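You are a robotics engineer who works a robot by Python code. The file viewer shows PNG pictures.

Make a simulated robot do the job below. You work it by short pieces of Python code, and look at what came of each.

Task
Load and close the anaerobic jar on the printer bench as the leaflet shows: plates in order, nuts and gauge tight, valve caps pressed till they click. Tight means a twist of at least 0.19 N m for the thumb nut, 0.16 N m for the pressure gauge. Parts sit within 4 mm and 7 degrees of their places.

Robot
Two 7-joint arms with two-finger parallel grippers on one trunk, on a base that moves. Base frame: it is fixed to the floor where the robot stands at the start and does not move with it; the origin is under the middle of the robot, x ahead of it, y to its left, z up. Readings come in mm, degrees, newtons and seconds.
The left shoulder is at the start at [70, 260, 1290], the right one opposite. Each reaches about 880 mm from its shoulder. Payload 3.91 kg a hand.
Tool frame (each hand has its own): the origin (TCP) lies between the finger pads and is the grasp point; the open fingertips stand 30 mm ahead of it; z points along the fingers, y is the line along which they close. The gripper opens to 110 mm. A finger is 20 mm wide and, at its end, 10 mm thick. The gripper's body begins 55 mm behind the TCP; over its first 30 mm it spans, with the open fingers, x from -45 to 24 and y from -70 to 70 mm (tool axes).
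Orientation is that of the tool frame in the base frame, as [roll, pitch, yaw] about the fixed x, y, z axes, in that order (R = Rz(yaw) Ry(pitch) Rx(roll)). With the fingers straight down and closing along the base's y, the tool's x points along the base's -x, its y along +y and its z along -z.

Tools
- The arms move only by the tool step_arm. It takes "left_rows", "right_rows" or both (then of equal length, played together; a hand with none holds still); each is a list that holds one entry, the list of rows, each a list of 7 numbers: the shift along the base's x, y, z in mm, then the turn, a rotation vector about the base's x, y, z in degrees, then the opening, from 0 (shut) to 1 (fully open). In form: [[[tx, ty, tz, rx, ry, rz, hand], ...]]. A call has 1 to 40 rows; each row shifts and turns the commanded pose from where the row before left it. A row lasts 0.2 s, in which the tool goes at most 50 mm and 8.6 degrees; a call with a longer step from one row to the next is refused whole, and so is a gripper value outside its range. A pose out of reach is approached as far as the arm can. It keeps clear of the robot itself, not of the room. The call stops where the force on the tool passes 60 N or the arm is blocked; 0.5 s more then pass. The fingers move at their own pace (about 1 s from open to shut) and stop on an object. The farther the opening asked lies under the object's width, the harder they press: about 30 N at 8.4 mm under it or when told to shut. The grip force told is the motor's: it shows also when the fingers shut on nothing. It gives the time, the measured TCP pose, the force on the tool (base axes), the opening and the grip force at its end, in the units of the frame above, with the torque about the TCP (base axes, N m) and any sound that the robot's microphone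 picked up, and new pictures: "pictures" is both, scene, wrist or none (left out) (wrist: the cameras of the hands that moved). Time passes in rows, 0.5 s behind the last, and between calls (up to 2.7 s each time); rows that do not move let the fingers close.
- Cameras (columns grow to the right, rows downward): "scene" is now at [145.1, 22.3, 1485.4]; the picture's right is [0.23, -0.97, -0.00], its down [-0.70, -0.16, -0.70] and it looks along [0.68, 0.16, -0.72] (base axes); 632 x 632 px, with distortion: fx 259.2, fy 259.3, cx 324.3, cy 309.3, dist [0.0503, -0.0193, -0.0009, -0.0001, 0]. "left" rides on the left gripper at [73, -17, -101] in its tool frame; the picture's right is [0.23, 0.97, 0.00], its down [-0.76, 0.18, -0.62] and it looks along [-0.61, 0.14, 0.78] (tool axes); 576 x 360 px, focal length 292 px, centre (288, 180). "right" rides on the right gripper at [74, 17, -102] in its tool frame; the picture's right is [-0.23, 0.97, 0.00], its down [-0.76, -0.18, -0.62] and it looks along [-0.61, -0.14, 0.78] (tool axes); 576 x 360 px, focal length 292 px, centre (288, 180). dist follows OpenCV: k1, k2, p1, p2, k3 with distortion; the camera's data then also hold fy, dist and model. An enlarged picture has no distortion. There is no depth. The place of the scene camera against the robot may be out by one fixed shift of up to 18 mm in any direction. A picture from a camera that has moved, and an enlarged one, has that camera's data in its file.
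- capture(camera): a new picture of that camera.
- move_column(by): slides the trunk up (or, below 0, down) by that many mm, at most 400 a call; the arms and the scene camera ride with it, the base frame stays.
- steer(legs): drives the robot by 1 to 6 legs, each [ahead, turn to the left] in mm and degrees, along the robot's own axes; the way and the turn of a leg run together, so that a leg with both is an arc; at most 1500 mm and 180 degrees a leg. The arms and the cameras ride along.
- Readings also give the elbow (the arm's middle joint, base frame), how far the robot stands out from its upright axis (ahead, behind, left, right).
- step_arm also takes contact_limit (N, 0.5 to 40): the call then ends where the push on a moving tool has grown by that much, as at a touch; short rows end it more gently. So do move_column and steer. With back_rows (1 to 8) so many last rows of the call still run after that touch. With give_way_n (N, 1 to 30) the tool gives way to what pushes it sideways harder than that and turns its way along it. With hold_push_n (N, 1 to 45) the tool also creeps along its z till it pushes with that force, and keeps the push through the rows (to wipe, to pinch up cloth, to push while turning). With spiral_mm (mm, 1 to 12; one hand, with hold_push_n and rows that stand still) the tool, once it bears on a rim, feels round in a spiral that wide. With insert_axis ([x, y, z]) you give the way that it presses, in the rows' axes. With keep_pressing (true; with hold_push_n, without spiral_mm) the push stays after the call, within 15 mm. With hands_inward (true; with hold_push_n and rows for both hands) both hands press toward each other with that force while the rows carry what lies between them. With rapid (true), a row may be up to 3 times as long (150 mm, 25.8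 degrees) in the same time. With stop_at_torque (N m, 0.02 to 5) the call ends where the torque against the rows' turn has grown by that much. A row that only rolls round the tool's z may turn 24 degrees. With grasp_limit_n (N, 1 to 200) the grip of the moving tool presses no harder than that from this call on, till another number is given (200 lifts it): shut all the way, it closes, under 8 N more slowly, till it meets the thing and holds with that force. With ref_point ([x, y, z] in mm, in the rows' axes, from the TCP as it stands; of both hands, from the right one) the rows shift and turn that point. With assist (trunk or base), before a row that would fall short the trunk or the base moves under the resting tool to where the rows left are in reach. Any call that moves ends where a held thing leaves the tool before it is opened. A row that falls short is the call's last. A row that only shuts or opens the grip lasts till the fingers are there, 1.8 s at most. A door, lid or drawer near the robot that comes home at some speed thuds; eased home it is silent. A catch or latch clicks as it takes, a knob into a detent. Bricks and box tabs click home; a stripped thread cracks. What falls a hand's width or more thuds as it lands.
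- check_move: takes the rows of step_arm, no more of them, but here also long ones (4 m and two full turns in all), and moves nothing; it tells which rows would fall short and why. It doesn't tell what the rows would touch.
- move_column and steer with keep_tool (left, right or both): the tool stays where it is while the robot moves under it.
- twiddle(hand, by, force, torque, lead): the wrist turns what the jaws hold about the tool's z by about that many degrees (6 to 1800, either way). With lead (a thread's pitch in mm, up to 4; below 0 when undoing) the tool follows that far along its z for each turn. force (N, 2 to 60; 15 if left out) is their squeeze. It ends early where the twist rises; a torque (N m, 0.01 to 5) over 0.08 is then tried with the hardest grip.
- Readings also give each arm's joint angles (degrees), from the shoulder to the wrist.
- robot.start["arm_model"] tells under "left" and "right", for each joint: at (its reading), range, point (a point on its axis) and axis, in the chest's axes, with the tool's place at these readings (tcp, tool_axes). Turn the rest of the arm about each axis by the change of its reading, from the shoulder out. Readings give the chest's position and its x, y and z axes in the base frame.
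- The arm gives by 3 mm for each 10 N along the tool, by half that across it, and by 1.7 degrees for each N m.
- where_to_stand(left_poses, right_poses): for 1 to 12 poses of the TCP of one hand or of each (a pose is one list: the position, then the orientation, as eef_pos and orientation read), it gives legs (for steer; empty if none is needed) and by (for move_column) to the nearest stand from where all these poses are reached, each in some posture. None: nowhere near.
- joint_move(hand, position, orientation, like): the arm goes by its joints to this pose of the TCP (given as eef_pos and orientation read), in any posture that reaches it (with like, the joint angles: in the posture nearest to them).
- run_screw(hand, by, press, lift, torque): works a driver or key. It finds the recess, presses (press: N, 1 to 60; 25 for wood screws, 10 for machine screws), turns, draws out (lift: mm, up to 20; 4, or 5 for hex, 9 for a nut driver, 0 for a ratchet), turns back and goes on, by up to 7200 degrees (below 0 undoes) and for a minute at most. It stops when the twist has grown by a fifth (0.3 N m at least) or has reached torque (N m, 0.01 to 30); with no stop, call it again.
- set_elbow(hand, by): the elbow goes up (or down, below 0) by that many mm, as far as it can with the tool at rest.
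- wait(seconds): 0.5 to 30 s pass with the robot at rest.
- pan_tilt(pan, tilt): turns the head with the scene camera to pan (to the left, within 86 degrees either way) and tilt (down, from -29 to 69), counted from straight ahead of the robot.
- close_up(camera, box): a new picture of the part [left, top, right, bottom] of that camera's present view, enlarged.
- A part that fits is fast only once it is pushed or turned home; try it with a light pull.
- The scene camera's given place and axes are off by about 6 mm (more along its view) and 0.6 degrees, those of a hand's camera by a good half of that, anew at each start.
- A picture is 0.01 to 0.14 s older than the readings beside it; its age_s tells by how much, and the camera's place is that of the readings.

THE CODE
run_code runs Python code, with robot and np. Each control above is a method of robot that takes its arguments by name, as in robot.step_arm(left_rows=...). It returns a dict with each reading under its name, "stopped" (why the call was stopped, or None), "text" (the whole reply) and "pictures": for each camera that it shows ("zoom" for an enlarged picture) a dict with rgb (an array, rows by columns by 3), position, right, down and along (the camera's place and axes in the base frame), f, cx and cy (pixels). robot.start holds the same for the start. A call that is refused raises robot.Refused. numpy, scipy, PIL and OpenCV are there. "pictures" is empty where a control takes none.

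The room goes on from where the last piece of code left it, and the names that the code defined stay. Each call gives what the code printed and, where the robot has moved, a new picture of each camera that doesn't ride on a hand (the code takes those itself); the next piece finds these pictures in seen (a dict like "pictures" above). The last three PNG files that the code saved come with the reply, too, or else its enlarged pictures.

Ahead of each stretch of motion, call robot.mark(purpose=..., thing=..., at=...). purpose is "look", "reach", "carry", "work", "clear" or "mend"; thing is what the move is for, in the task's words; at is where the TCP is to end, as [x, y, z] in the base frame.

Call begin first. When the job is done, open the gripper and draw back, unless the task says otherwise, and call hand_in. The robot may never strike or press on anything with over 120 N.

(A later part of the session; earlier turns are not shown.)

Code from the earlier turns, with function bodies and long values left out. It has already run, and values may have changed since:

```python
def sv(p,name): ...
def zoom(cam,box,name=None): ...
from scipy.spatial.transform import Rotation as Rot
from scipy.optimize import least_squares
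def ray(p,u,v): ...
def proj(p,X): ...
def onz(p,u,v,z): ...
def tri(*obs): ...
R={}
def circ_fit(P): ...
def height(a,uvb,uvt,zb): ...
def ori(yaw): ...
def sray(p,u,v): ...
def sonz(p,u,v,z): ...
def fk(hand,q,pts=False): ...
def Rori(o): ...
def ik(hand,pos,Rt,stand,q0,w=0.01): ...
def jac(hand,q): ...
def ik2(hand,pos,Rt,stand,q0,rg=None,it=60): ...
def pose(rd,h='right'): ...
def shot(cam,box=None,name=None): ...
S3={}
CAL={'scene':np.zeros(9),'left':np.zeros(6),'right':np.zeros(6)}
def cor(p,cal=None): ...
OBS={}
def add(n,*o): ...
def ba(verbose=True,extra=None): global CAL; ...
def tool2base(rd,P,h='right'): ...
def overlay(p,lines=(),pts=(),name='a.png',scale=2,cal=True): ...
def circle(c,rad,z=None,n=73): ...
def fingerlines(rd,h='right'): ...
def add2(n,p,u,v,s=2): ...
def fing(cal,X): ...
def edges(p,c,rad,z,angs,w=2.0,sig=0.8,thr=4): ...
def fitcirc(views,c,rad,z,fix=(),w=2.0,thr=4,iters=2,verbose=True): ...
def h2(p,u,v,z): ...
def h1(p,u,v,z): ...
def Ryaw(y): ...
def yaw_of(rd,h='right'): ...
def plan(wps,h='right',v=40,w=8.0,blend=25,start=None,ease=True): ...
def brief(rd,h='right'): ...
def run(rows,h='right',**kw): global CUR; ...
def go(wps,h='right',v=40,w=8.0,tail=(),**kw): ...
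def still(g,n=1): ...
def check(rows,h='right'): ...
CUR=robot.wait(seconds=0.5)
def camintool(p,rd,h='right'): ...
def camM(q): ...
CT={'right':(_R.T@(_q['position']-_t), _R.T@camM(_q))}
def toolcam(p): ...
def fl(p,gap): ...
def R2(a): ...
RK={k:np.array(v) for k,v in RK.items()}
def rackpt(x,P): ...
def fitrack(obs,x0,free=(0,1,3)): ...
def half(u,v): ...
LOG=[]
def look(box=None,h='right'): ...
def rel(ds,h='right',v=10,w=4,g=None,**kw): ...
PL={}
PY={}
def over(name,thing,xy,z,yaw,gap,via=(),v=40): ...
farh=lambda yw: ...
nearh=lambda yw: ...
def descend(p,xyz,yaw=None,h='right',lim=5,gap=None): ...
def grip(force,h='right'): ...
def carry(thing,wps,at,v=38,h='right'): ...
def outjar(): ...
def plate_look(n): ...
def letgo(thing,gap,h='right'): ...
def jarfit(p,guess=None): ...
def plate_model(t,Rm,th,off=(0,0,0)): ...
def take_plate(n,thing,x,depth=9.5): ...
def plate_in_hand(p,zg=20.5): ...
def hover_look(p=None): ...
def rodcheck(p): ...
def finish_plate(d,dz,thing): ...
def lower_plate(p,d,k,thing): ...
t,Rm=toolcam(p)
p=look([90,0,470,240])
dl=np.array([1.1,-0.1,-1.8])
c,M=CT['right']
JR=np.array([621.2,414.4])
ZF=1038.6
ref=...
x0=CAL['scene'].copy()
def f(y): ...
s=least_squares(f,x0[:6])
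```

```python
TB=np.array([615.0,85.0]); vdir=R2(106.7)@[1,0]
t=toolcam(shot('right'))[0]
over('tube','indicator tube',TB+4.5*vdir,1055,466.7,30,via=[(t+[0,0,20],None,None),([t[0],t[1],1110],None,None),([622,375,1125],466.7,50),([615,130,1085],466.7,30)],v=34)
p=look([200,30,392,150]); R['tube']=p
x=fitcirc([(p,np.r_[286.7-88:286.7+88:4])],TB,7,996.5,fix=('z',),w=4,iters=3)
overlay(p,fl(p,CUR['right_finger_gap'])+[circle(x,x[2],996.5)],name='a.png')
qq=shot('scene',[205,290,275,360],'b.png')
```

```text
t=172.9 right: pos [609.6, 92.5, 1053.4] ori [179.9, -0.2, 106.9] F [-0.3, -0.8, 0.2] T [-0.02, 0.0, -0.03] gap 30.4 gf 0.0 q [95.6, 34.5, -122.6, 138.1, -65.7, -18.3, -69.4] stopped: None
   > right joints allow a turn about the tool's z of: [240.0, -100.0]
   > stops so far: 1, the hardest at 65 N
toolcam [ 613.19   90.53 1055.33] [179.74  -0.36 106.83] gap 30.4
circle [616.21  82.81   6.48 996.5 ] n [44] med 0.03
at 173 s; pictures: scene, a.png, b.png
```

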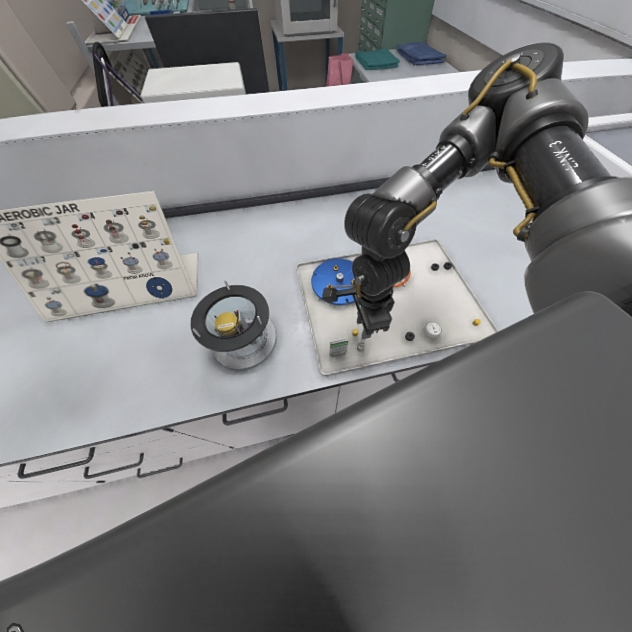

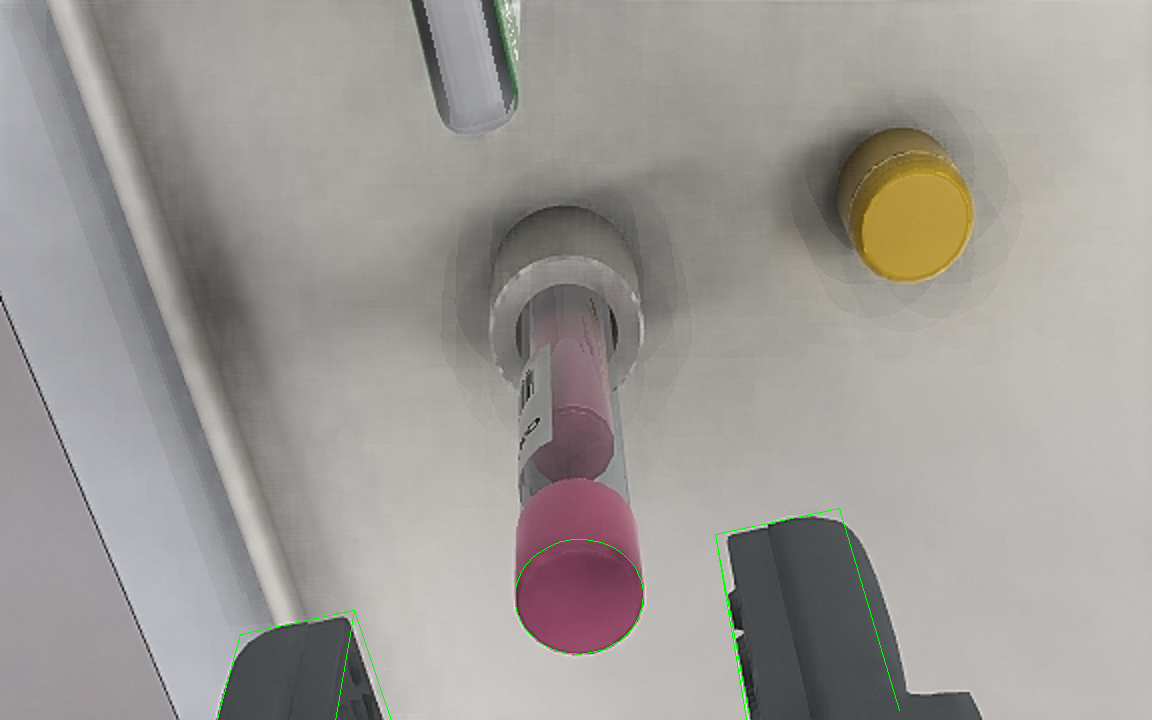

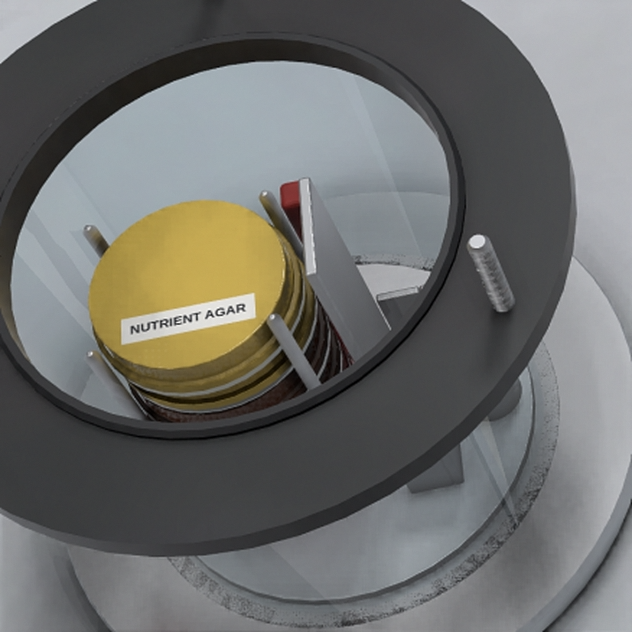

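```python
xs=fitcirc([(p,np.r_[106.7-110:106.7+110:4])],x,10.5,923.5,fix=('z',),w=2.5,iters=3,thr=1.5)
g=x[:2]+4.5*vdir
robot.mark(purpose='reach',thing='indicator tube',at=[g[0],g[1],1010])
descend(p,[g[0],g[1],1010.5],466.7)
p=look([200,30,392,150]); sv(p,'a.png')
x2=fitcirc([(p,np.r_[286.7-80:286.7+80:4])],x,6.48,996.5,fix=('z','r'),w=4,iters=3)
t,Rm=toolcam(p); print(Rm.T@(np.r_[x2[:2],996.5]-t))
```

```text
circle [615.81  83.32  10.28 923.5 ] n [54] med 0.06
t=175.3 right: pos [613.9, 86.8, 1009.5] ori [-179.9, 0.2, 106.9] F [-0.8, 0.1, -0.2] T [0.02, 0.01, -0.02] gap 30.4 gf 0.0 q [88.7, 34.9, -123.7, 132.4, -64.0, -23.2, -75.2] stopped: None
   > right joints allow a turn about the tool's z of: [240.0, -90.0]
   > stops so far: 1, the hardest at 65 N
toolcam [ 614.41   85.81 1009.23] [179.94   0.3  106.69] gap 30.4
Traceback (most recent call last):
  File "code74", line 7, in <module>
    x2=fitcirc([(p,np.r_[286.7-80:286.7+80:4])],x,6.48,996.5,fix=('z','r'),w=4,iters=3)
  File "code24", line 25, in fitcirc
    s=least_squares(f,x[free],loss='cauchy',f_scale=0.25); x[free]=s.x
  File "code24", line 24, in f
    return np.concatenate(r)
           ~~~~~~~~~~~~~~^^^
ValueError: need at least one array to concatenate
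at 175 s; pictures: scene, a.png
```

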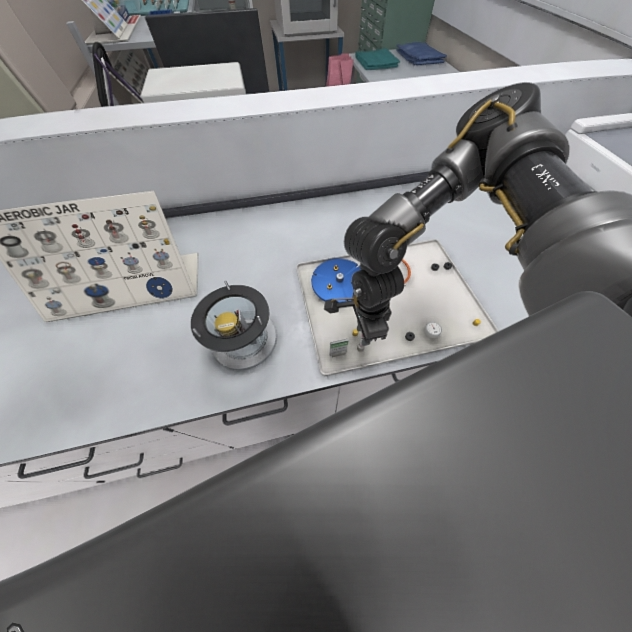

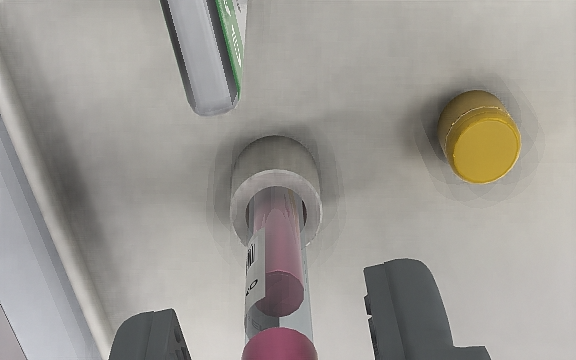

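```python
p=look([200,80,392,200])
x2=fitcirc([(p,np.r_[286.7-80:286.7+80:4])],x,6.48,996.5,fix=('z','r'),w=4,iters=3)
t,Rm=toolcam(p); print(Rm.T@(np.r_[x2[:2],996.5]-t))
overlay(p,fl(p,30.4)+[circle(x2,6.48,996.5)],name='a.png',scale=1)
```

```text
toolcam [ 614.41   85.81 1009.23] [179.94   0.3  106.69] gap 30.4
circle [614.63  83.33   6.48 996.5 ] n [40] med 0.03
[-2.37 -0.51 12.74]
at 175 s; pictures: a.png
```

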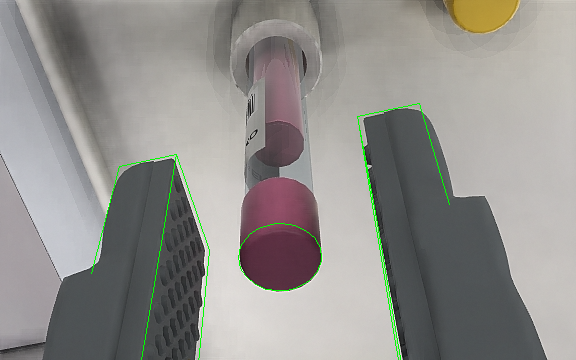

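```python
sh=2.0*vdir+0.5*(R2(16.7)@[-1,0])
run([[sh[0],sh[1],0,0,0,0,0.2],[0,0,0,0,0,0,0],[0,0,0,0,0,0,0]],grasp_limit_n=15)
HO=JR+[0.9,1.0]+R2(196.6)@[0,45.9]; TT=HO+4.5*vdir; print(HO,TT)
if 10<CUR['right_finger_gap']<15:
    t=toolcam(shot('right'))[0]
    robot.mark(purpose='carry',thing='indicator tube',at=[TT[0],TT[1],1022])
    rel([(0,0,28)],v=7)
    t=toolcam(shot('right'))[0]
    if carry('indicator tube',[(t+[0,0,60],None,None),([640,200,1165],None,None),([645,330,1180],None,None),([*TT,1175],466.7,None),([*TT,1160],466.7,None)],[*TT,1022],v=30):
        p=look([130,0,450,200]); R['tube2']=p; sv(p,'a.png')
        shot('right',[220,10,348,90],'b.png')
        S3['tube2']=shot('scene',[205,265,285,365],'c.png')
```

```text
t=177.2 right: pos [612.8, 89.1, 1010.1] ori [-179.8, 0.2, 106.8] F [0.3, 0.1, 0.7] T [0.0, 0.01, 0.02] gap 12.1 gf 11.8 q [88.7, 34.5, -123.6, 132.2, -64.1, -22.9, -75.0] stopped: None
   > right joints allow a turn about the tool's z of: [240.0, -90.0]
   > stops so far: 1, the hardest at 65 N
[635.21 371.41] [633.92 375.72]
t=178.9 right: pos [611.9, 88.0, 1036.6] ori [-179.8, 0.2, 106.8] F [-0.4, -0.3, 0.2] T [0.0, 0.01, 0.0] gap 12.0 gf 14.3 q [92.9, 34.5, -123.3, 135.6, -65.2, -19.9, -71.7] stopped: None
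   > right joints allow a turn about the tool's z of: [240.0, -100.0]
   > stops so far: 1, the hardest at 65 N
t=182.4 right: pos [631.6, 376.1, 1159.1] ori [-179.8, -0.4, 106.9] F [0.1, -0.3, -0.2] T [0.01, 0.0, 0.0] gap 12.0 gf 15.3 q [106.3, -0.8, -111.3, 91.6, -67.6, 15.8, -75.1] stopped: None
   > right joints allow a turn about the tool's z of: [250.0, -110.0]
   > stops so far: 1, the hardest at 65 N
toolcam [ 632.52  375.92 1158.62] [-179.88   -0.3   106.71] gap 12.0
at 182 s; pictures: scene, a.png, b.png, c.png
```

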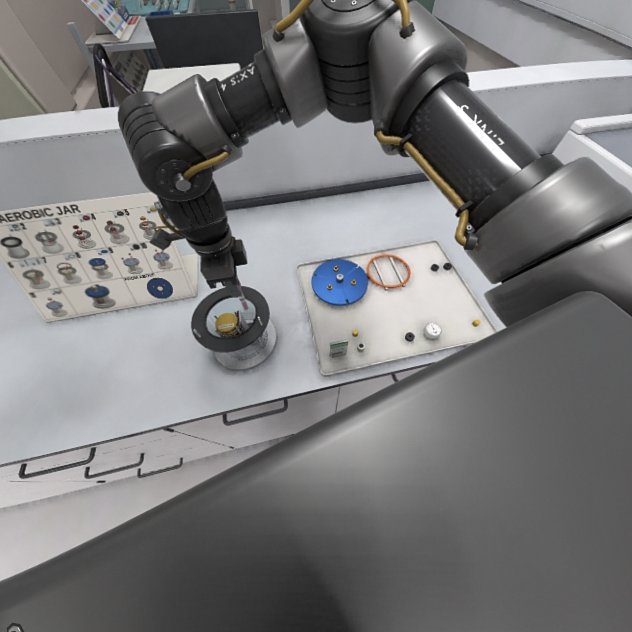

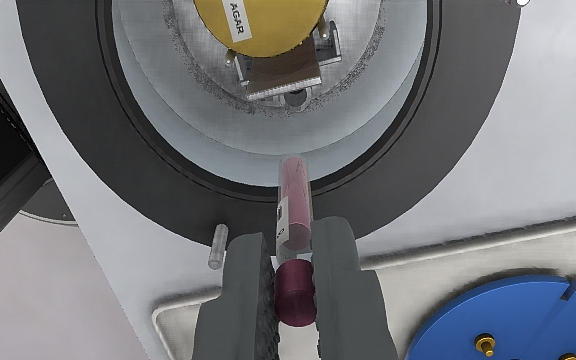

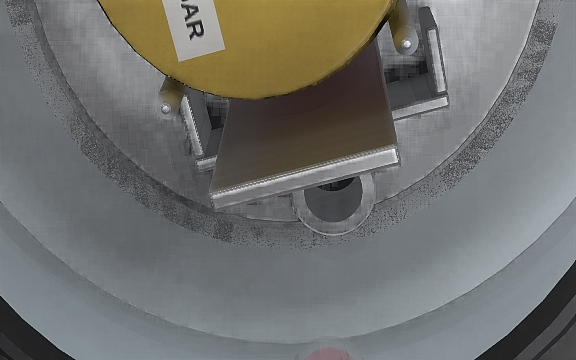

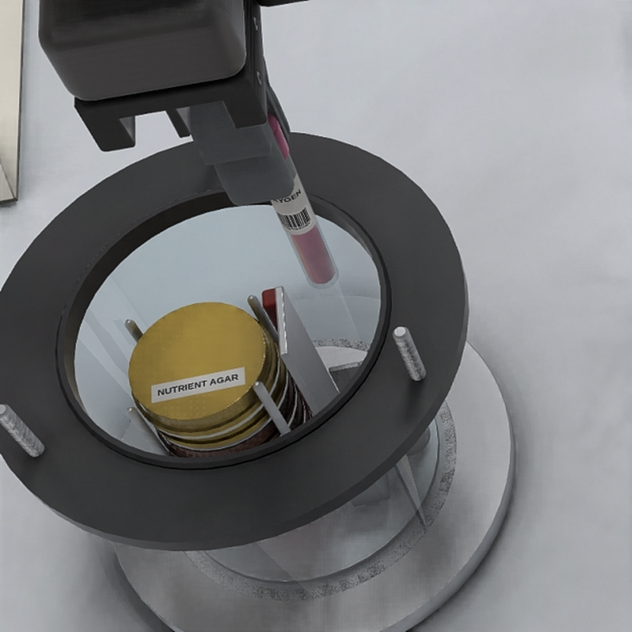

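```python
t,Rm=toolcam(p)
xj=fitcirc([(p,np.r_[0:360:2])],JR,91.7,ZF,fix=('r',),w=3,iters=3)
ph=shot('right',[220,10,348,90])
xr=fitrack([(ph,RK['r1'],(407,44)),(ph,RK['r4'],(165,109)),(ph,RK['hnear'],(398,156)),(ph,RK['hfar'],(213,200))],[*JR,xj[3]-123.7,196.6],free=(0,1,3))
Hp=rackpt(xr,RK['holder'])[0]; print('holder pred',Hp,'rack-jar',xr[:2]-xj[:2])
xh=fitcirc([(ph,np.r_[286.7-80:286.7+80:4])],Hp,6.67,Hp[2],fix=('r','z'),w=1.2,thr=1.5)
xh2=fitcirc([(ph,np.r_[286.7-80:286.7+80:4])],Hp,9.33,Hp[2],fix=('r','z'),w=1.2,thr=1.5)
pc=shot('right',[230,75,358,200]); 
xc=fitcirc([(pc,np.r_[286.7-60:286.7+60:4])],t[:2]-4.5*vdir,6.48,t[2]-12.7,fix=('z','r'),w=3,iters=3,thr=1.5)
print('cap in tool',Rm.T@(np.r_[xc[:2],xc[3]]-t))
pb=shot('right',[246,72,342,132]); sb=shot('scene',[236,287,268,319])
def tubelines(c,tilt=(0,0)): 
    b=np.r_[c[:2]+tilt,c[3]-93.5]; return [circle(b,6),circle(c,6.48,c[3]),circle(np.r_[c[:2]+np.array(tilt)*0.5,c[3]-47],6)]
overlay(pb,tubelines(xc),name='a.png')
print('scene rods',h1(S3['tube2'],258,384,xr[2]+103.2),rackpt(xr,RK['r4']),h1(S3['tube2'],252,299,xr[2]+103.2),rackpt(xr,RK['r1']))
overlay(sb,tubelines(xc),pts=rackpt(xr,[RK['hnear'],RK['r1']]),name='b.png',scale=1)
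```

```text
circle [ 620.65  413.73   91.7  1038.44] n [85] med 0.06
rack [621.49 414.51 914.74 196.93] res [ 0.3  0.2  0.9 -0.4 -0.1 -0.9 -1.6  2.4]
holder pred [634.86 370.61 941.14] rack-jar [0.84 0.79]
circle [634.51 370.9    6.67 941.14] n [40] med 0.03
circle [634.61 370.57   9.33 941.14] n [40] med 0.18
circle [ 633.79  370.9     6.48 1145.92] n [30] med 0.06
cap in tool [-5.24 -0.2  12.67]
scene rods [ 605.13  403.43 1017.94] [[ 603.8   402.23 1017.94]] [ 643.34  415.51 1017.94] [[ 643.02  414.17 1017.94]]
at 182 s; pictures: a.png, b.png
```

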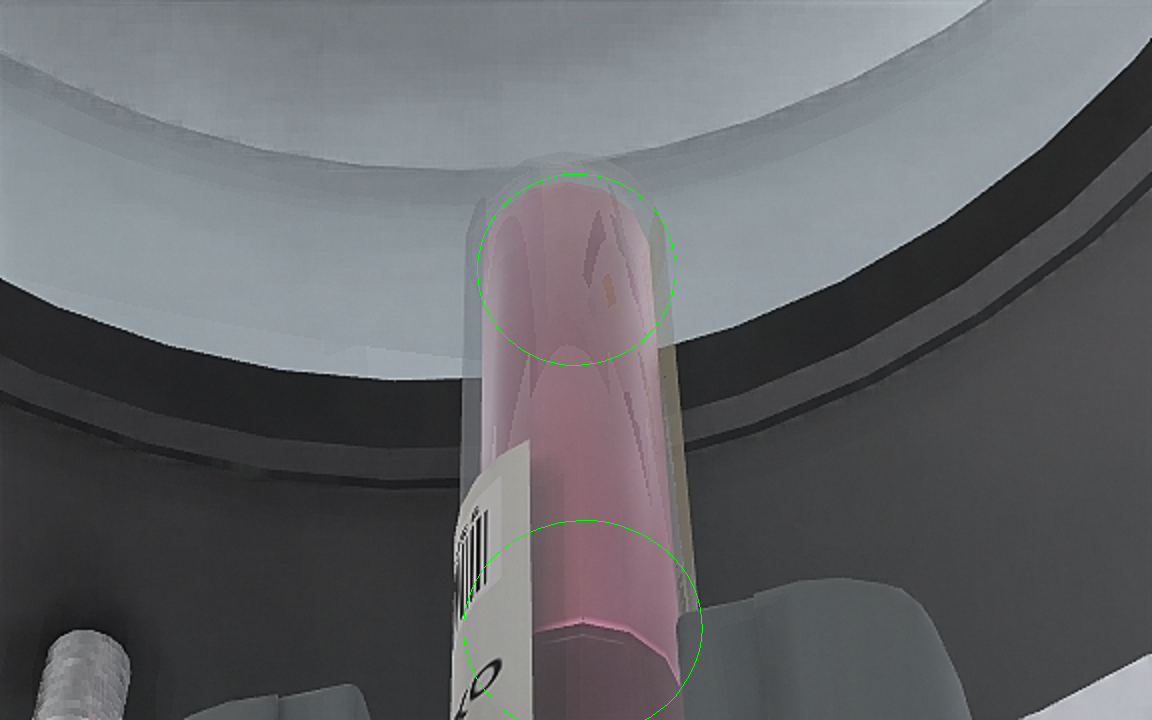

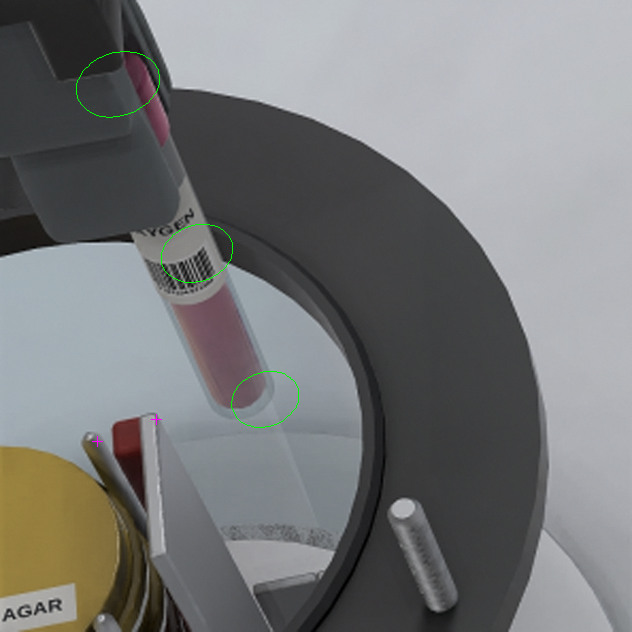

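```python
sq=cor(sb); 
hn=rackpt(xr,RK['hnear'])[0]; r1=rackpt(xr,RK['r1'])[0]
off=(np.array([149,415])-proj(sq,hn)[0]+np.array([90,436])-proj(sq,r1)[0])/2; print(off,proj(sq,r1))
B,res=tri((cor(pb),567/2,251/2),(sq,240-off[0],392-off[1])); print('foot',B,res,'cap',xc,'lean',np.degrees((B[:2]-xc[:2])/(xc[3]-B[2])))
print('foot in tool',Rm.T@(B-t))
overlay(pb,[circle(B,6.1)],name='a.png',scale=1)
sb2=dict(sb); sb2['cx']+=off[0]; sb2['cy']+=off[1]
overlay(sb2,[circle(B,6.1),circle(xc,6.48,xc[3])],name='b.png',scale=1)
```

```text
[-7.41 -5.24] [[ 97.69 441.76]]
foot [ 632.87  373.19 1054.72] [0.3, 0.3] cap [ 633.79  370.9     6.48 1145.92] lean [-0.58  1.44]
foot in tool [ -3.25  -0.24 103.88]
at 182 s; pictures: a.png, b.png
```

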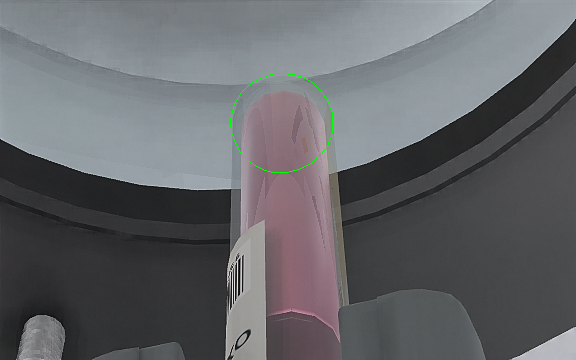

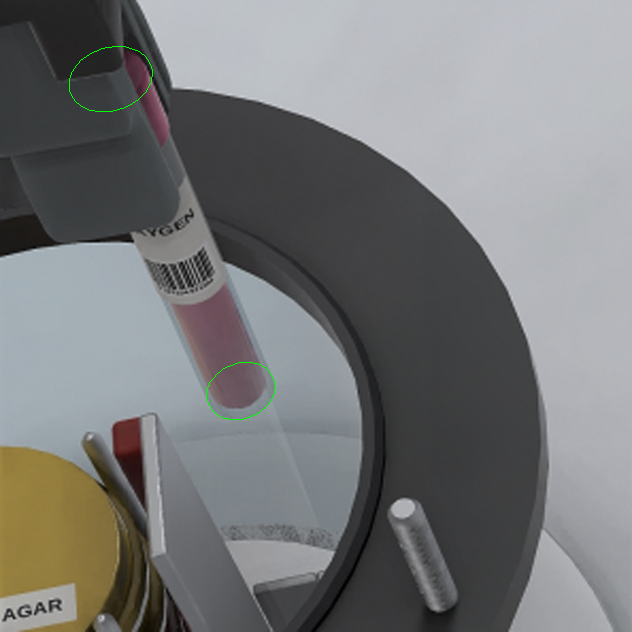

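```python
FOOT=Rm.T@(B-t); HOL=np.array([634.6,370.8,941.1]); HREL=HOL[:2]-xj[:2]
Rn=Rot.from_rotvec(np.radians([-1.44,-0.58,0])).as_matrix()@Rm
tg=np.r_[HOL[:2],951]-Rn@FOOT; print(tg)
rows=plan([(np.r_[tg[:2],t[2]-20],Rn,None),(tg,Rn,None)],v=12,start=(t,Rm))
run(rows)
p=look([100,0,484,240]); t,Rm=toolcam(p); R['tube3']=p
xl=fitcirc([(p,np.r_[-30:40:3,170:240:3])],JR,60,ZF+2.6,fix=('r','z'),w=3,thr=2,iters=3)
xl=fitcirc([(p,np.r_[-30:40:3,170:240:3])],xl,60,ZF+2.6,fix=('r',),w=1.0,thr=2)
xr2=np.r_[xl[:2]+xr[:2]-xj[:2],xl[3]-126.3,196.9]
overlay(p,[circle(xl,60,xl[3])],pts=rackpt(xr2,[RK[k] for k in('r1','r4','hnear','hfar')]),name='a.png')
print('foot',t+Rm@FOOT,'holder',xl[:2]+HREL)
shot('scene',[225,310,285,370],'b.png')
```

```text
[ 633.2   376.14 1054.79]
t=184.9 right: pos [631.1, 376.1, 1056.0] ori [180.0, 1.2, 106.7] F [-0.3, 0.5, 0.2] T [0.0, 0.01, 0.01] gap 12.0 gf 14.7 q [96.7, -4.3, -119.1, 85.8, -62.1, 9.0, -77.2] stopped: None
   > right joints allow a turn about the tool's z of: [250.0, -110.0]
   > stops so far: 1, the hardest at 65 N
toolcam [ 634.31  375.22 1055.11] [179.87   1.28 106.84] gap 12.0
circle [ 621.47  415.54   60.   1041.2 ] n [39] med 0.25
circle [ 621.69  413.95   60.   1040.04] n [42] med 0.06
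foot [635.92 369.89 951.32] holder [635.64 371.03]
at 185 s; pictures: scene, a.png, b.png
```

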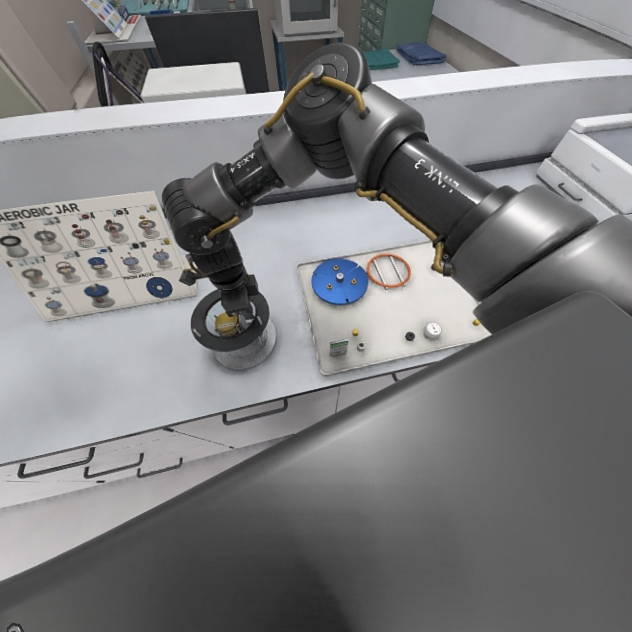

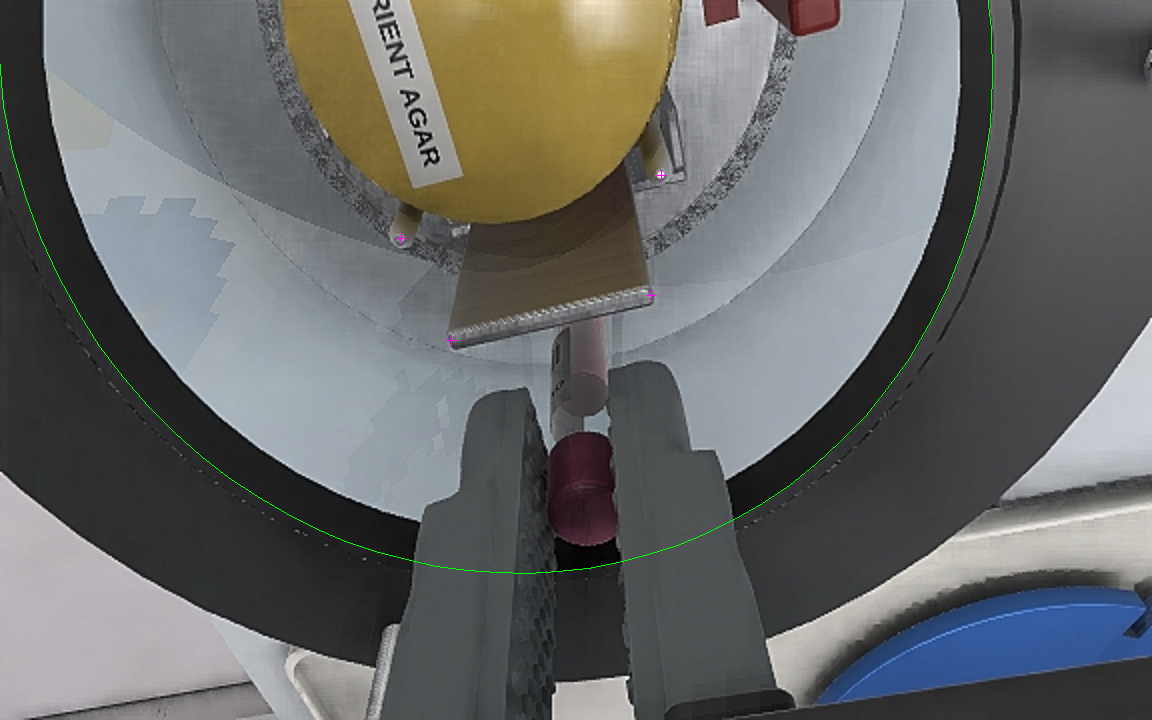

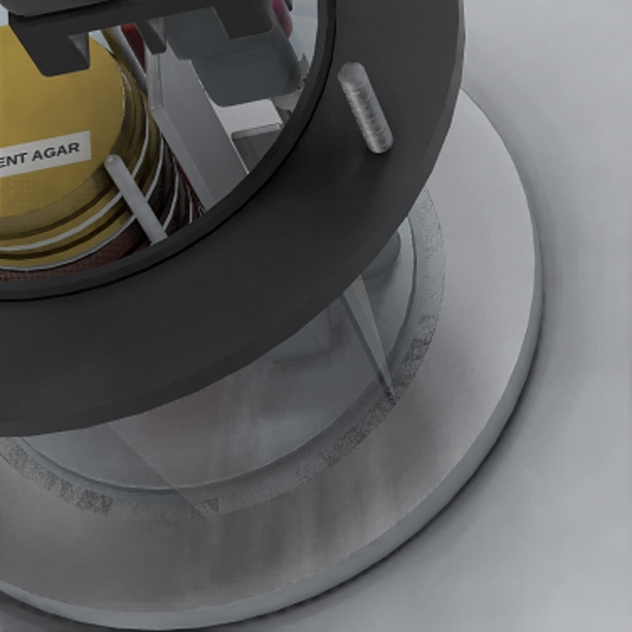

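```python
rel([(-0.3,1.1,-3),(-0.3,1.1,-39)],v=3.5,contact_limit=3)
p=look([100,0,484,240]); t,Rm=toolcam(p); print('foot',t+Rm@FOOT); sv(p,'a.png')
```

```text
t=187.9 right: pos [632.5, 378.1, 1022.5] ori [180.0, 1.2, 106.7] F [0.6, -0.1, 0.5] T [-0.02, 0.0, -0.02] gap 12.0 gf 15.3 q [93.0, -5.3, -121.2, 82.6, -60.3, 7.1, -78.8] stopped: stopped in row 12 (right hand): the force on the tool changed by as much as was asked; the commanded pose now lies on the row's line, as far along as the tool got
   > right joints allow a turn about the tool's z of: [260.0, -110.0]
   > stops so far: 1, the hardest at 65 N
   > stopped in row 12 (right hand): the force on the tool changed by as much as was asked; the commanded pose now lies on the row's line, as far along as the tool got
toolcam [ 633.76  377.12 1023.39] [179.91   1.25 106.71] gap 12.0
foot [635.28 371.82 919.6 ]
at 188 s; pictures: scene, a.png
```

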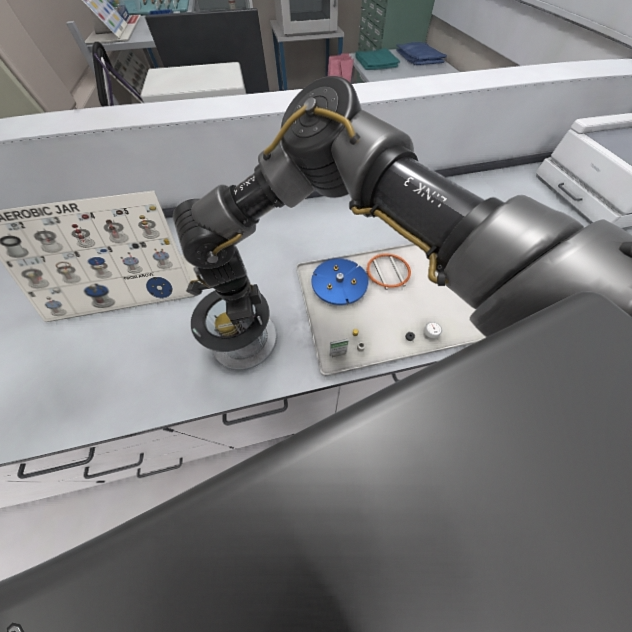

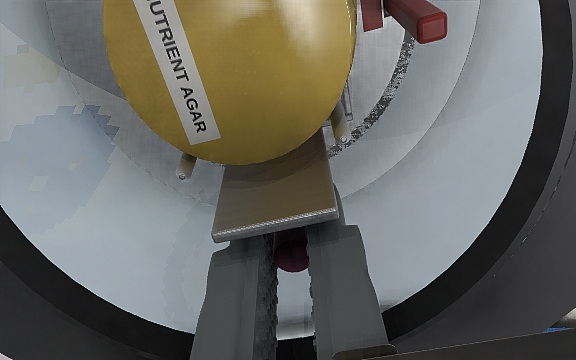

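```python
letgo('indicator tube',19)
PK=np.array([596.5,147.2]); t=toolcam(shot('right'))[0]
ok=over('pack','gas pack',PK,1040,375.8,62,via=[(t+[0,0,22],None,19),([t[0],t[1],1112],None,19),([640,330,1125],450,40),([603,175,1080],384,62)],v=30)
if ok:
    p=look([170,20,426,180]); R['pack']=p; overlay(p,fl(p,CUR['right_finger_gap']),name='a.png')
    S3['pack']=shot('scene',[320,330,357,367],'c.png')
    shot('scene',[215,295,275,355],'b.png')
```

```text
t=188.6 right: pos [634.0, 376.9, 1021.7] ori [179.9, 1.3, 106.8] F [-0.6, -0.5, -0.1] T [-0.04, 0.01, -0.01] gap 20.7 gf 0.2 q [93.0, -5.2, -121.2, 82.7, -60.3, 7.0, -78.8] stopped: None
   > right joints allow a turn about the tool's z of: [260.0, -110.0]
   > stops so far: 1, the hardest at 65 N
t=193.0 right: pos [594.7, 149.9, 1040.1] ori [180.0, 0.1, 15.9] F [0.3, 0.1, 0.4] T [-0.02, 0.0, -0.01] gap 62.0 gf 0.1 q [90.0, 25.1, -115.2, 131.8, -70.7, -16.4, 27.1] stopped: None
   > right joints allow a turn about the tool's z of: [140.0, -200.0]
   > stops so far: 1, the hardest at 65 N
toolcam [ 594.99  150.18 1040.39] [179.84   0.05  15.77] gap 62.0
at 193 s; pictures: scene, a.png, c.png, b.png
```

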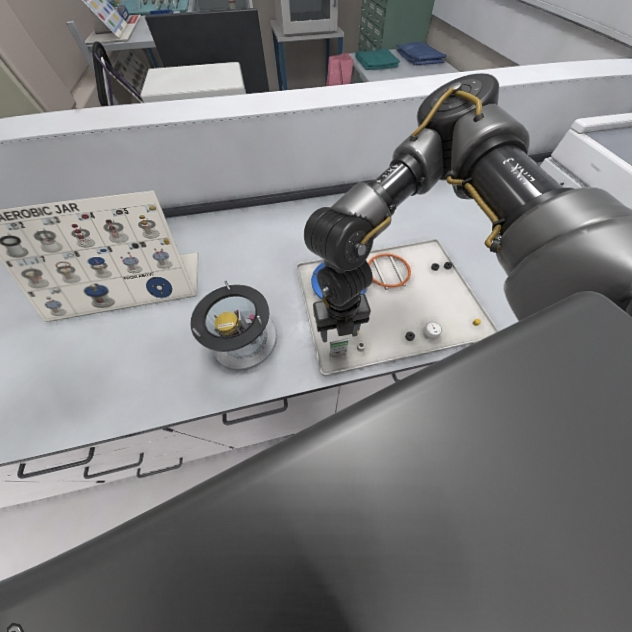

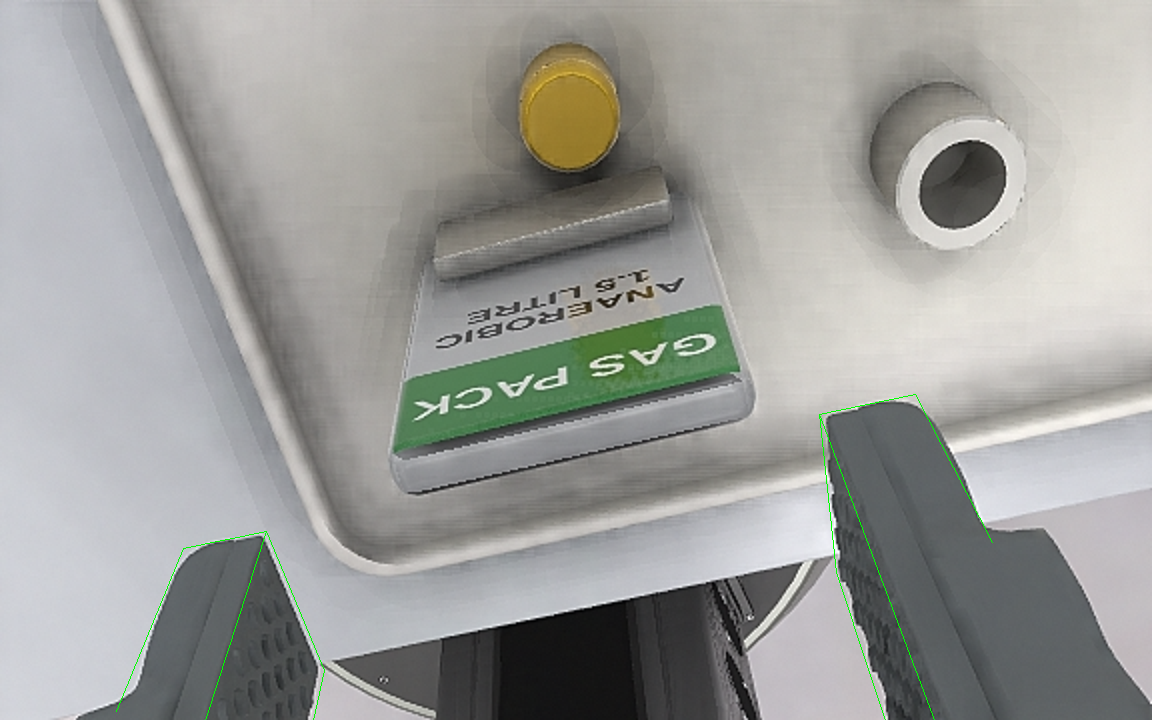

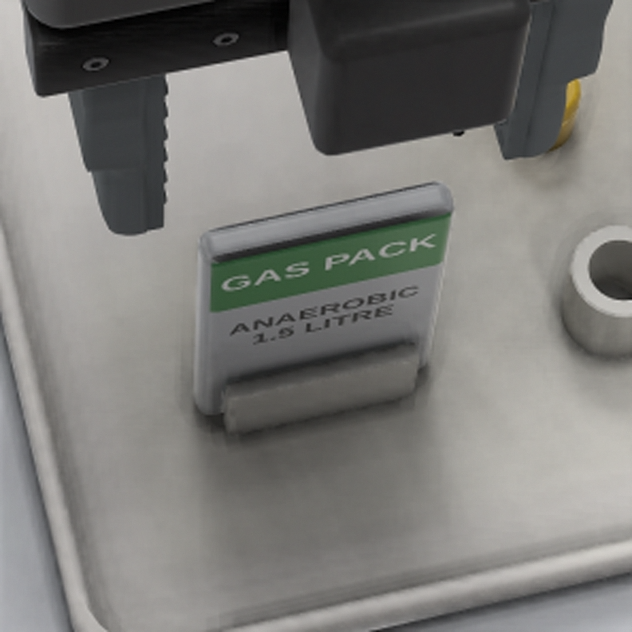

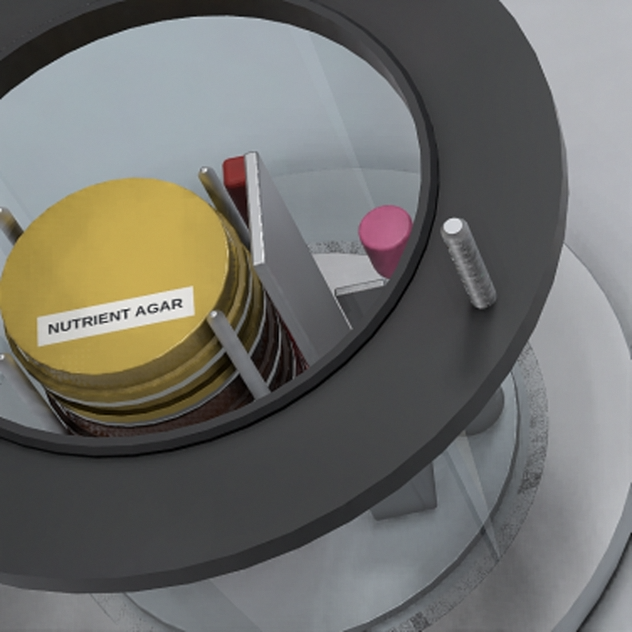

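```python
print(tri((cor(p),398/2,475/2),(cor(S3['pack']),207,243)),tri((cor(p),749/2,396/2),(cor(S3['pack']),446,196)))
A=[h2(p,u,v,979.5) for u,v in[(400,455),(742,374),(412,493),(748,416),(390,470),(756,398)]]; print(np.array(A))
ax=(A[1]-A[0]+A[3]-A[2])[:2]; ang=np.degrees(np.arctan2(ax[1],ax[0])); n_=R2(ang+90)@[1,0]; e_=R2(ang)@[1,0]
cc=e_*((A[4]+A[5])[:2]@e_)/2+n_*(sum(A[:4])[:2]@n_)/4
print('angle',ang,'thick',((A[0]+A[1]-A[2]-A[3])[:2]@n_)/2,'width',(A[5]-A[4])[:2]@e_,'centre',cc)
robot.mark(purpose='reach',thing='gas pack',at=[cc[0],cc[1],994])
descend(p,[cc[0],cc[1],994],ang+90)
if not CUR['stopped']: grip(15)
p=look([170,40,426,200]); R['pack2']=p; overlay(p,fl(p,CUR['right_finger_gap']),name='a.png')
```

```text
(array([588.79, 170.  , 982.18]), [0.2, 0.2]) (array([601.8 , 125.08, 981.67]), [0.0, 0.0])
[[590.45 170.23 979.5 ]
 [603.85 126.09 979.5 ]
 [584.79 168.71 979.5 ]
 [598.1  124.48 979.5 ]
 [588.15 171.63 979.5 ]
 [600.65 123.8  979.5 ]]
angle -73.18308788288435 thick 5.916122002879841 width 49.39231797423961 centre [594.21 147.66]
t=195.5 right: pos [593.8, 147.2, 993.9] ori [-179.7, 0.0, 17.0] F [0.4, -0.4, 0.6] T [-0.03, -0.01, 0.03] gap 62.0 gf 0.0 q [83.9, 25.3, -118.2, 126.7, -67.3, -22.5, 20.4] stopped: None
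   > right joints allow a turn about the tool's z of: [150.0, -190.0]
   > stops so far: 1, the hardest at 65 N
t=196.9 right: pos [594.0, 147.1, 993.4] ori [-179.7, 0.1, 16.8] F [0.2, -0.7, 0.5] T [0.01, 0.0, 0.02] gap 49.1 gf 13.6 q [84.0, 25.4, -118.1, 126.7, -67.3, -22.3, 20.3] stopped: None
   > right joints allow a turn about the tool's z of: [150.0, -190.0]
   > stops so far: 1, the hardest at 65 N
toolcam [594.1  145.25 994.16] [-179.8     0.18   16.95] gap 49.1
at 197 s; pictures: scene, a.png
```

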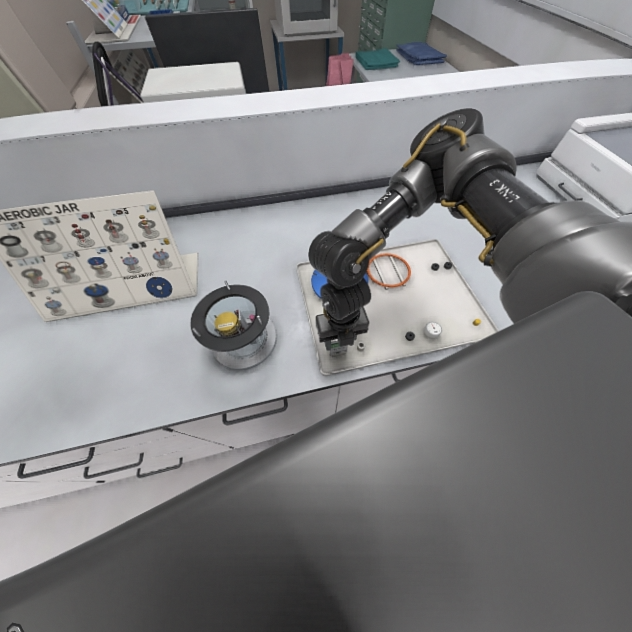

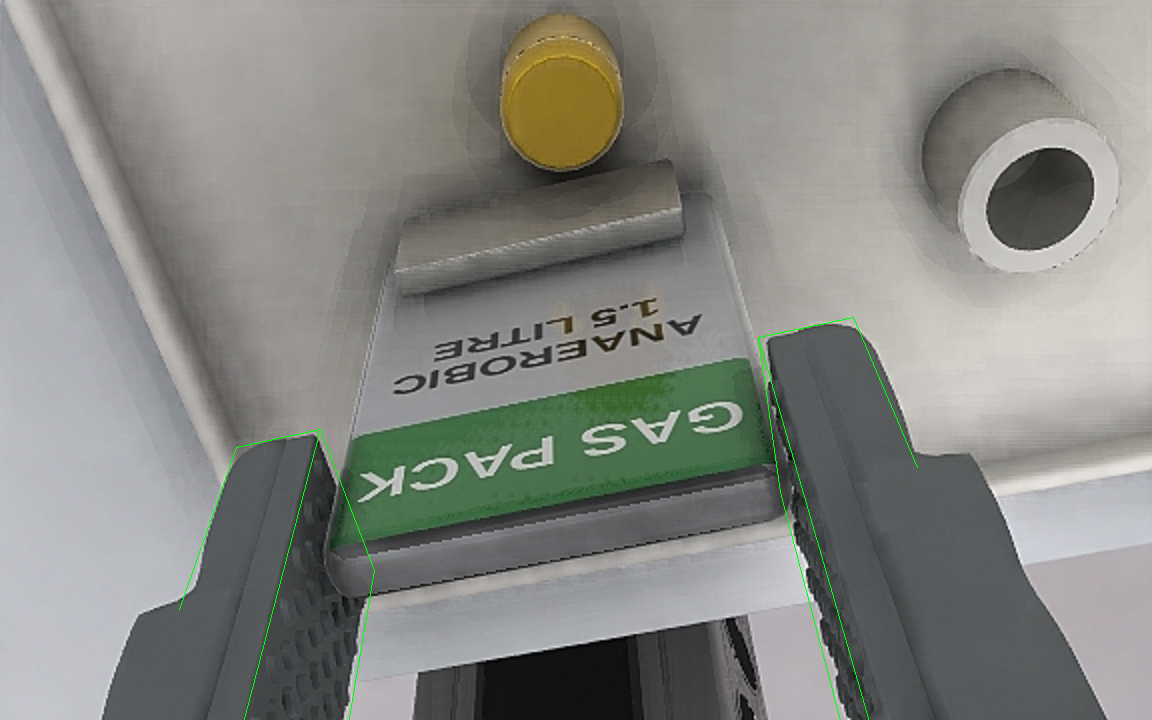

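```python
PO=JR+[0.85,0.8]+R2(196.9)@[0,26.6]; print(PO)
robot.mark(purpose='carry',thing='gas pack',at=[PO[0],PO[1],1006])
rel([(0,0,24)],v=7)
t=toolcam(shot('right'))[0]
if carry('gas pack',[(t+[0,0,45],None,None),([625,215,1150],415,None),([640,325,1180],460,None),([*PO,1172],466.9,None),([*PO,1148],466.9,None)],[*PO,1006],v=28):
    p=look([130,0,450,200]); R['pack3']=p
    R['pack3b']=shot('right',[190,20,430,170]); overlay(R['pack3b'],name='a.png')
    S3['pack3']=shot('scene',[215,280,267,332],'b.png')
```

```text
[629.78 389.75]
t=198.3 right: pos [593.1, 147.1, 1017.2] ori [-179.5, 0.1, 16.9] F [-0.6, -0.6, -0.2] T [-0.03, -0.01, 0.03] gap 49.1 gf 14.0 q [87.1, 25.5, -116.8, 130.1, -69.0, -19.8, 23.7] stopped: None
   > right joints allow a turn about the tool's z of: [150.0, -190.0]
   > stops so far: 1, the hardest at 65 N
t=202.1 right: pos [630.1, 391.0, 1146.4] ori [-180.0, -0.5, 107.0] F [-0.6, -0.9, 0.3] T [0.02, -0.01, -0.01] gap 49.1 gf 13.7 q [106.3, -3.6, -113.9, 88.8, -65.0, 16.6, -75.2] stopped: None
   > right joints allow a turn about the tool's z of: [250.0, -110.0]
   > stops so far: 1, the hardest at 65 N
toolcam [ 631.48  390.81 1145.76] [179.82  -0.42 106.87] gap 49.1
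at 202 s; pictures: scene, a.png, b.png
```

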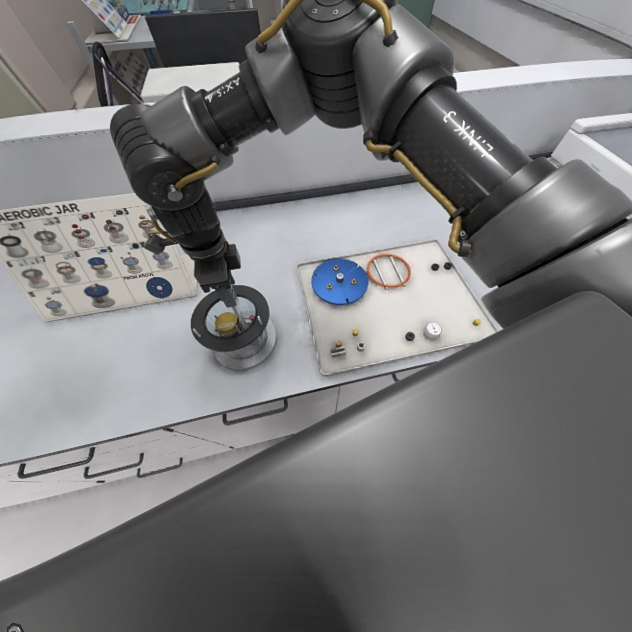

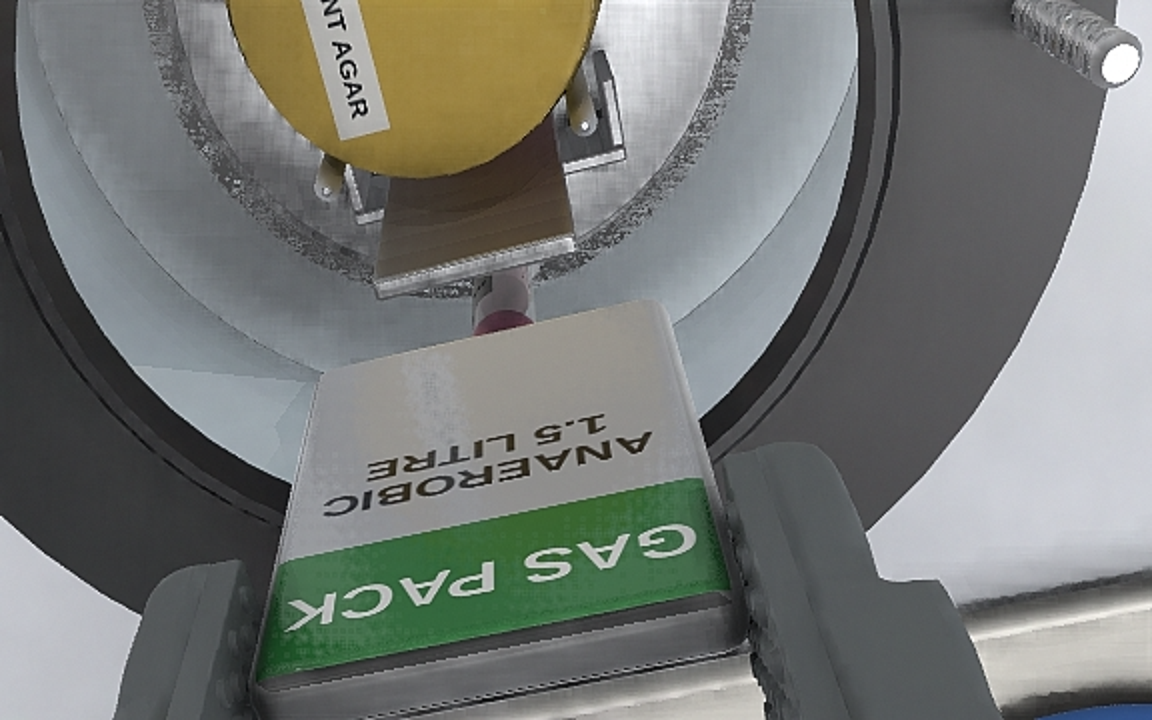

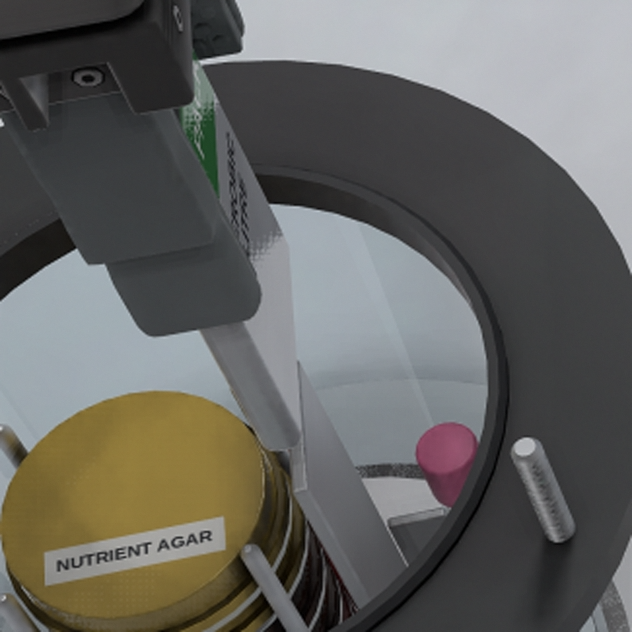

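```python
p=R['pack3']; pb=R['pack3b']; t,Rm=toolcam(p)
def intool(p,u,v,zt):
    t,Rm=toolcam(p); o,d=ray(cor(p),u,v); o=Rm.T@(o-t); d=Rm.T@d; return o+d*(zt-o[2])/d[2]
print('bottom edge',[intool(pb,*half(u,v),90) for u,v in[(330,372),(645,300)]],'sides',[intool(pb,*half(u,v),86) for u,v in[(317,388),(671,318)]])
for zt in(12,14): print('top',zt,[intool(pb,*half(u,v),zt) for u,v in[(265,690),(728,600),(320,720),(742,652)]])
xj=fitcirc([(p,np.r_[0:360:2])],JR,91.7,ZF,fix=('r',),w=3,iters=3)
xr=fitrack([(pb,RK['r1'],half(585,125)),(pb,RK['r4'],half(326,190)),(pb,RK['hnear'],half(574,243)),(pb,RK['hfar'],half(377,290))],[*JR,xj[3]-123.7,196.6],free=(0,1,3))
print('pocket corners in rack frame',[R2(-xr[3])@(h2(pb,u,v,xr[2]+26)[:2]-xr[:2]) for u,v in[(618,149),(364,213),(624,157)]])
def boxlines(t,Rm,xt,xb,th=8,w=50,z0=12,z1=91):
    top=np.array([[xt+sx*th/2,sy*w/2,z0] for sx,sy in[(1,1),(1,-1),(-1,-1),(-1,1),(1,1)]]); bot=top+[xb-xt,0,z1-z0]
    return [a@Rm.T+t for a in[top,bot]+[np.array([top[i],bot[i]]) for i in range(4)]]
sb=S3['pack3']; sq=cor(sb); off=np.array([249,551])-proj(sq,rackpt(xr,RK['r4']))[0]; print(off)
sb2=dict(sb); sb2['cx']+=off[0]; sb2['cy']+=off[1]
overlay(pb,boxlines(t,Rm,0,0),name='a.png'); overlay(sb2,boxlines(t,Rm,0,0),pts=rackpt(xr,[RK['hnear'],RK['hfar']]),name='b.png')
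```

```text
bottom edge [array([  4.26, -22.41,  90.  ]), array([ 4.26, 22.32, 90.  ])] sides [array([  3.97, -24.03,  86.  ]), array([ 2.57, 25.2 , 86.  ])]
top 12 [array([  4.59, -21.98,  12.  ]), array([ 4.57, 22.92, 12.  ]), array([ -0.08, -17.85,  12.  ]), array([-1.47, 23.52, 12.  ])]
top 14 [array([  3.3 , -22.67,  14.  ]), array([ 3.28, 23.04, 14.  ]), array([ -1.46, -18.46,  14.  ]), array([-2.87, 23.65, 14.  ])]
circle [ 622.05  414.26   91.7  1038.1 ] n [82] med 0.09
rack [622.81 415.16 914.4  196.95] res [ 0.  -0.1  0.2 -0.1  0.5 -0.1 -0.9  0.3]
pocket corners in rack frame [array([-27.34,  31.81]), array([26.95, 32.01]), array([-28.28,  33.63])]
[-4.29  0.64]
at 202 s; pictures: a.png, b.png
```

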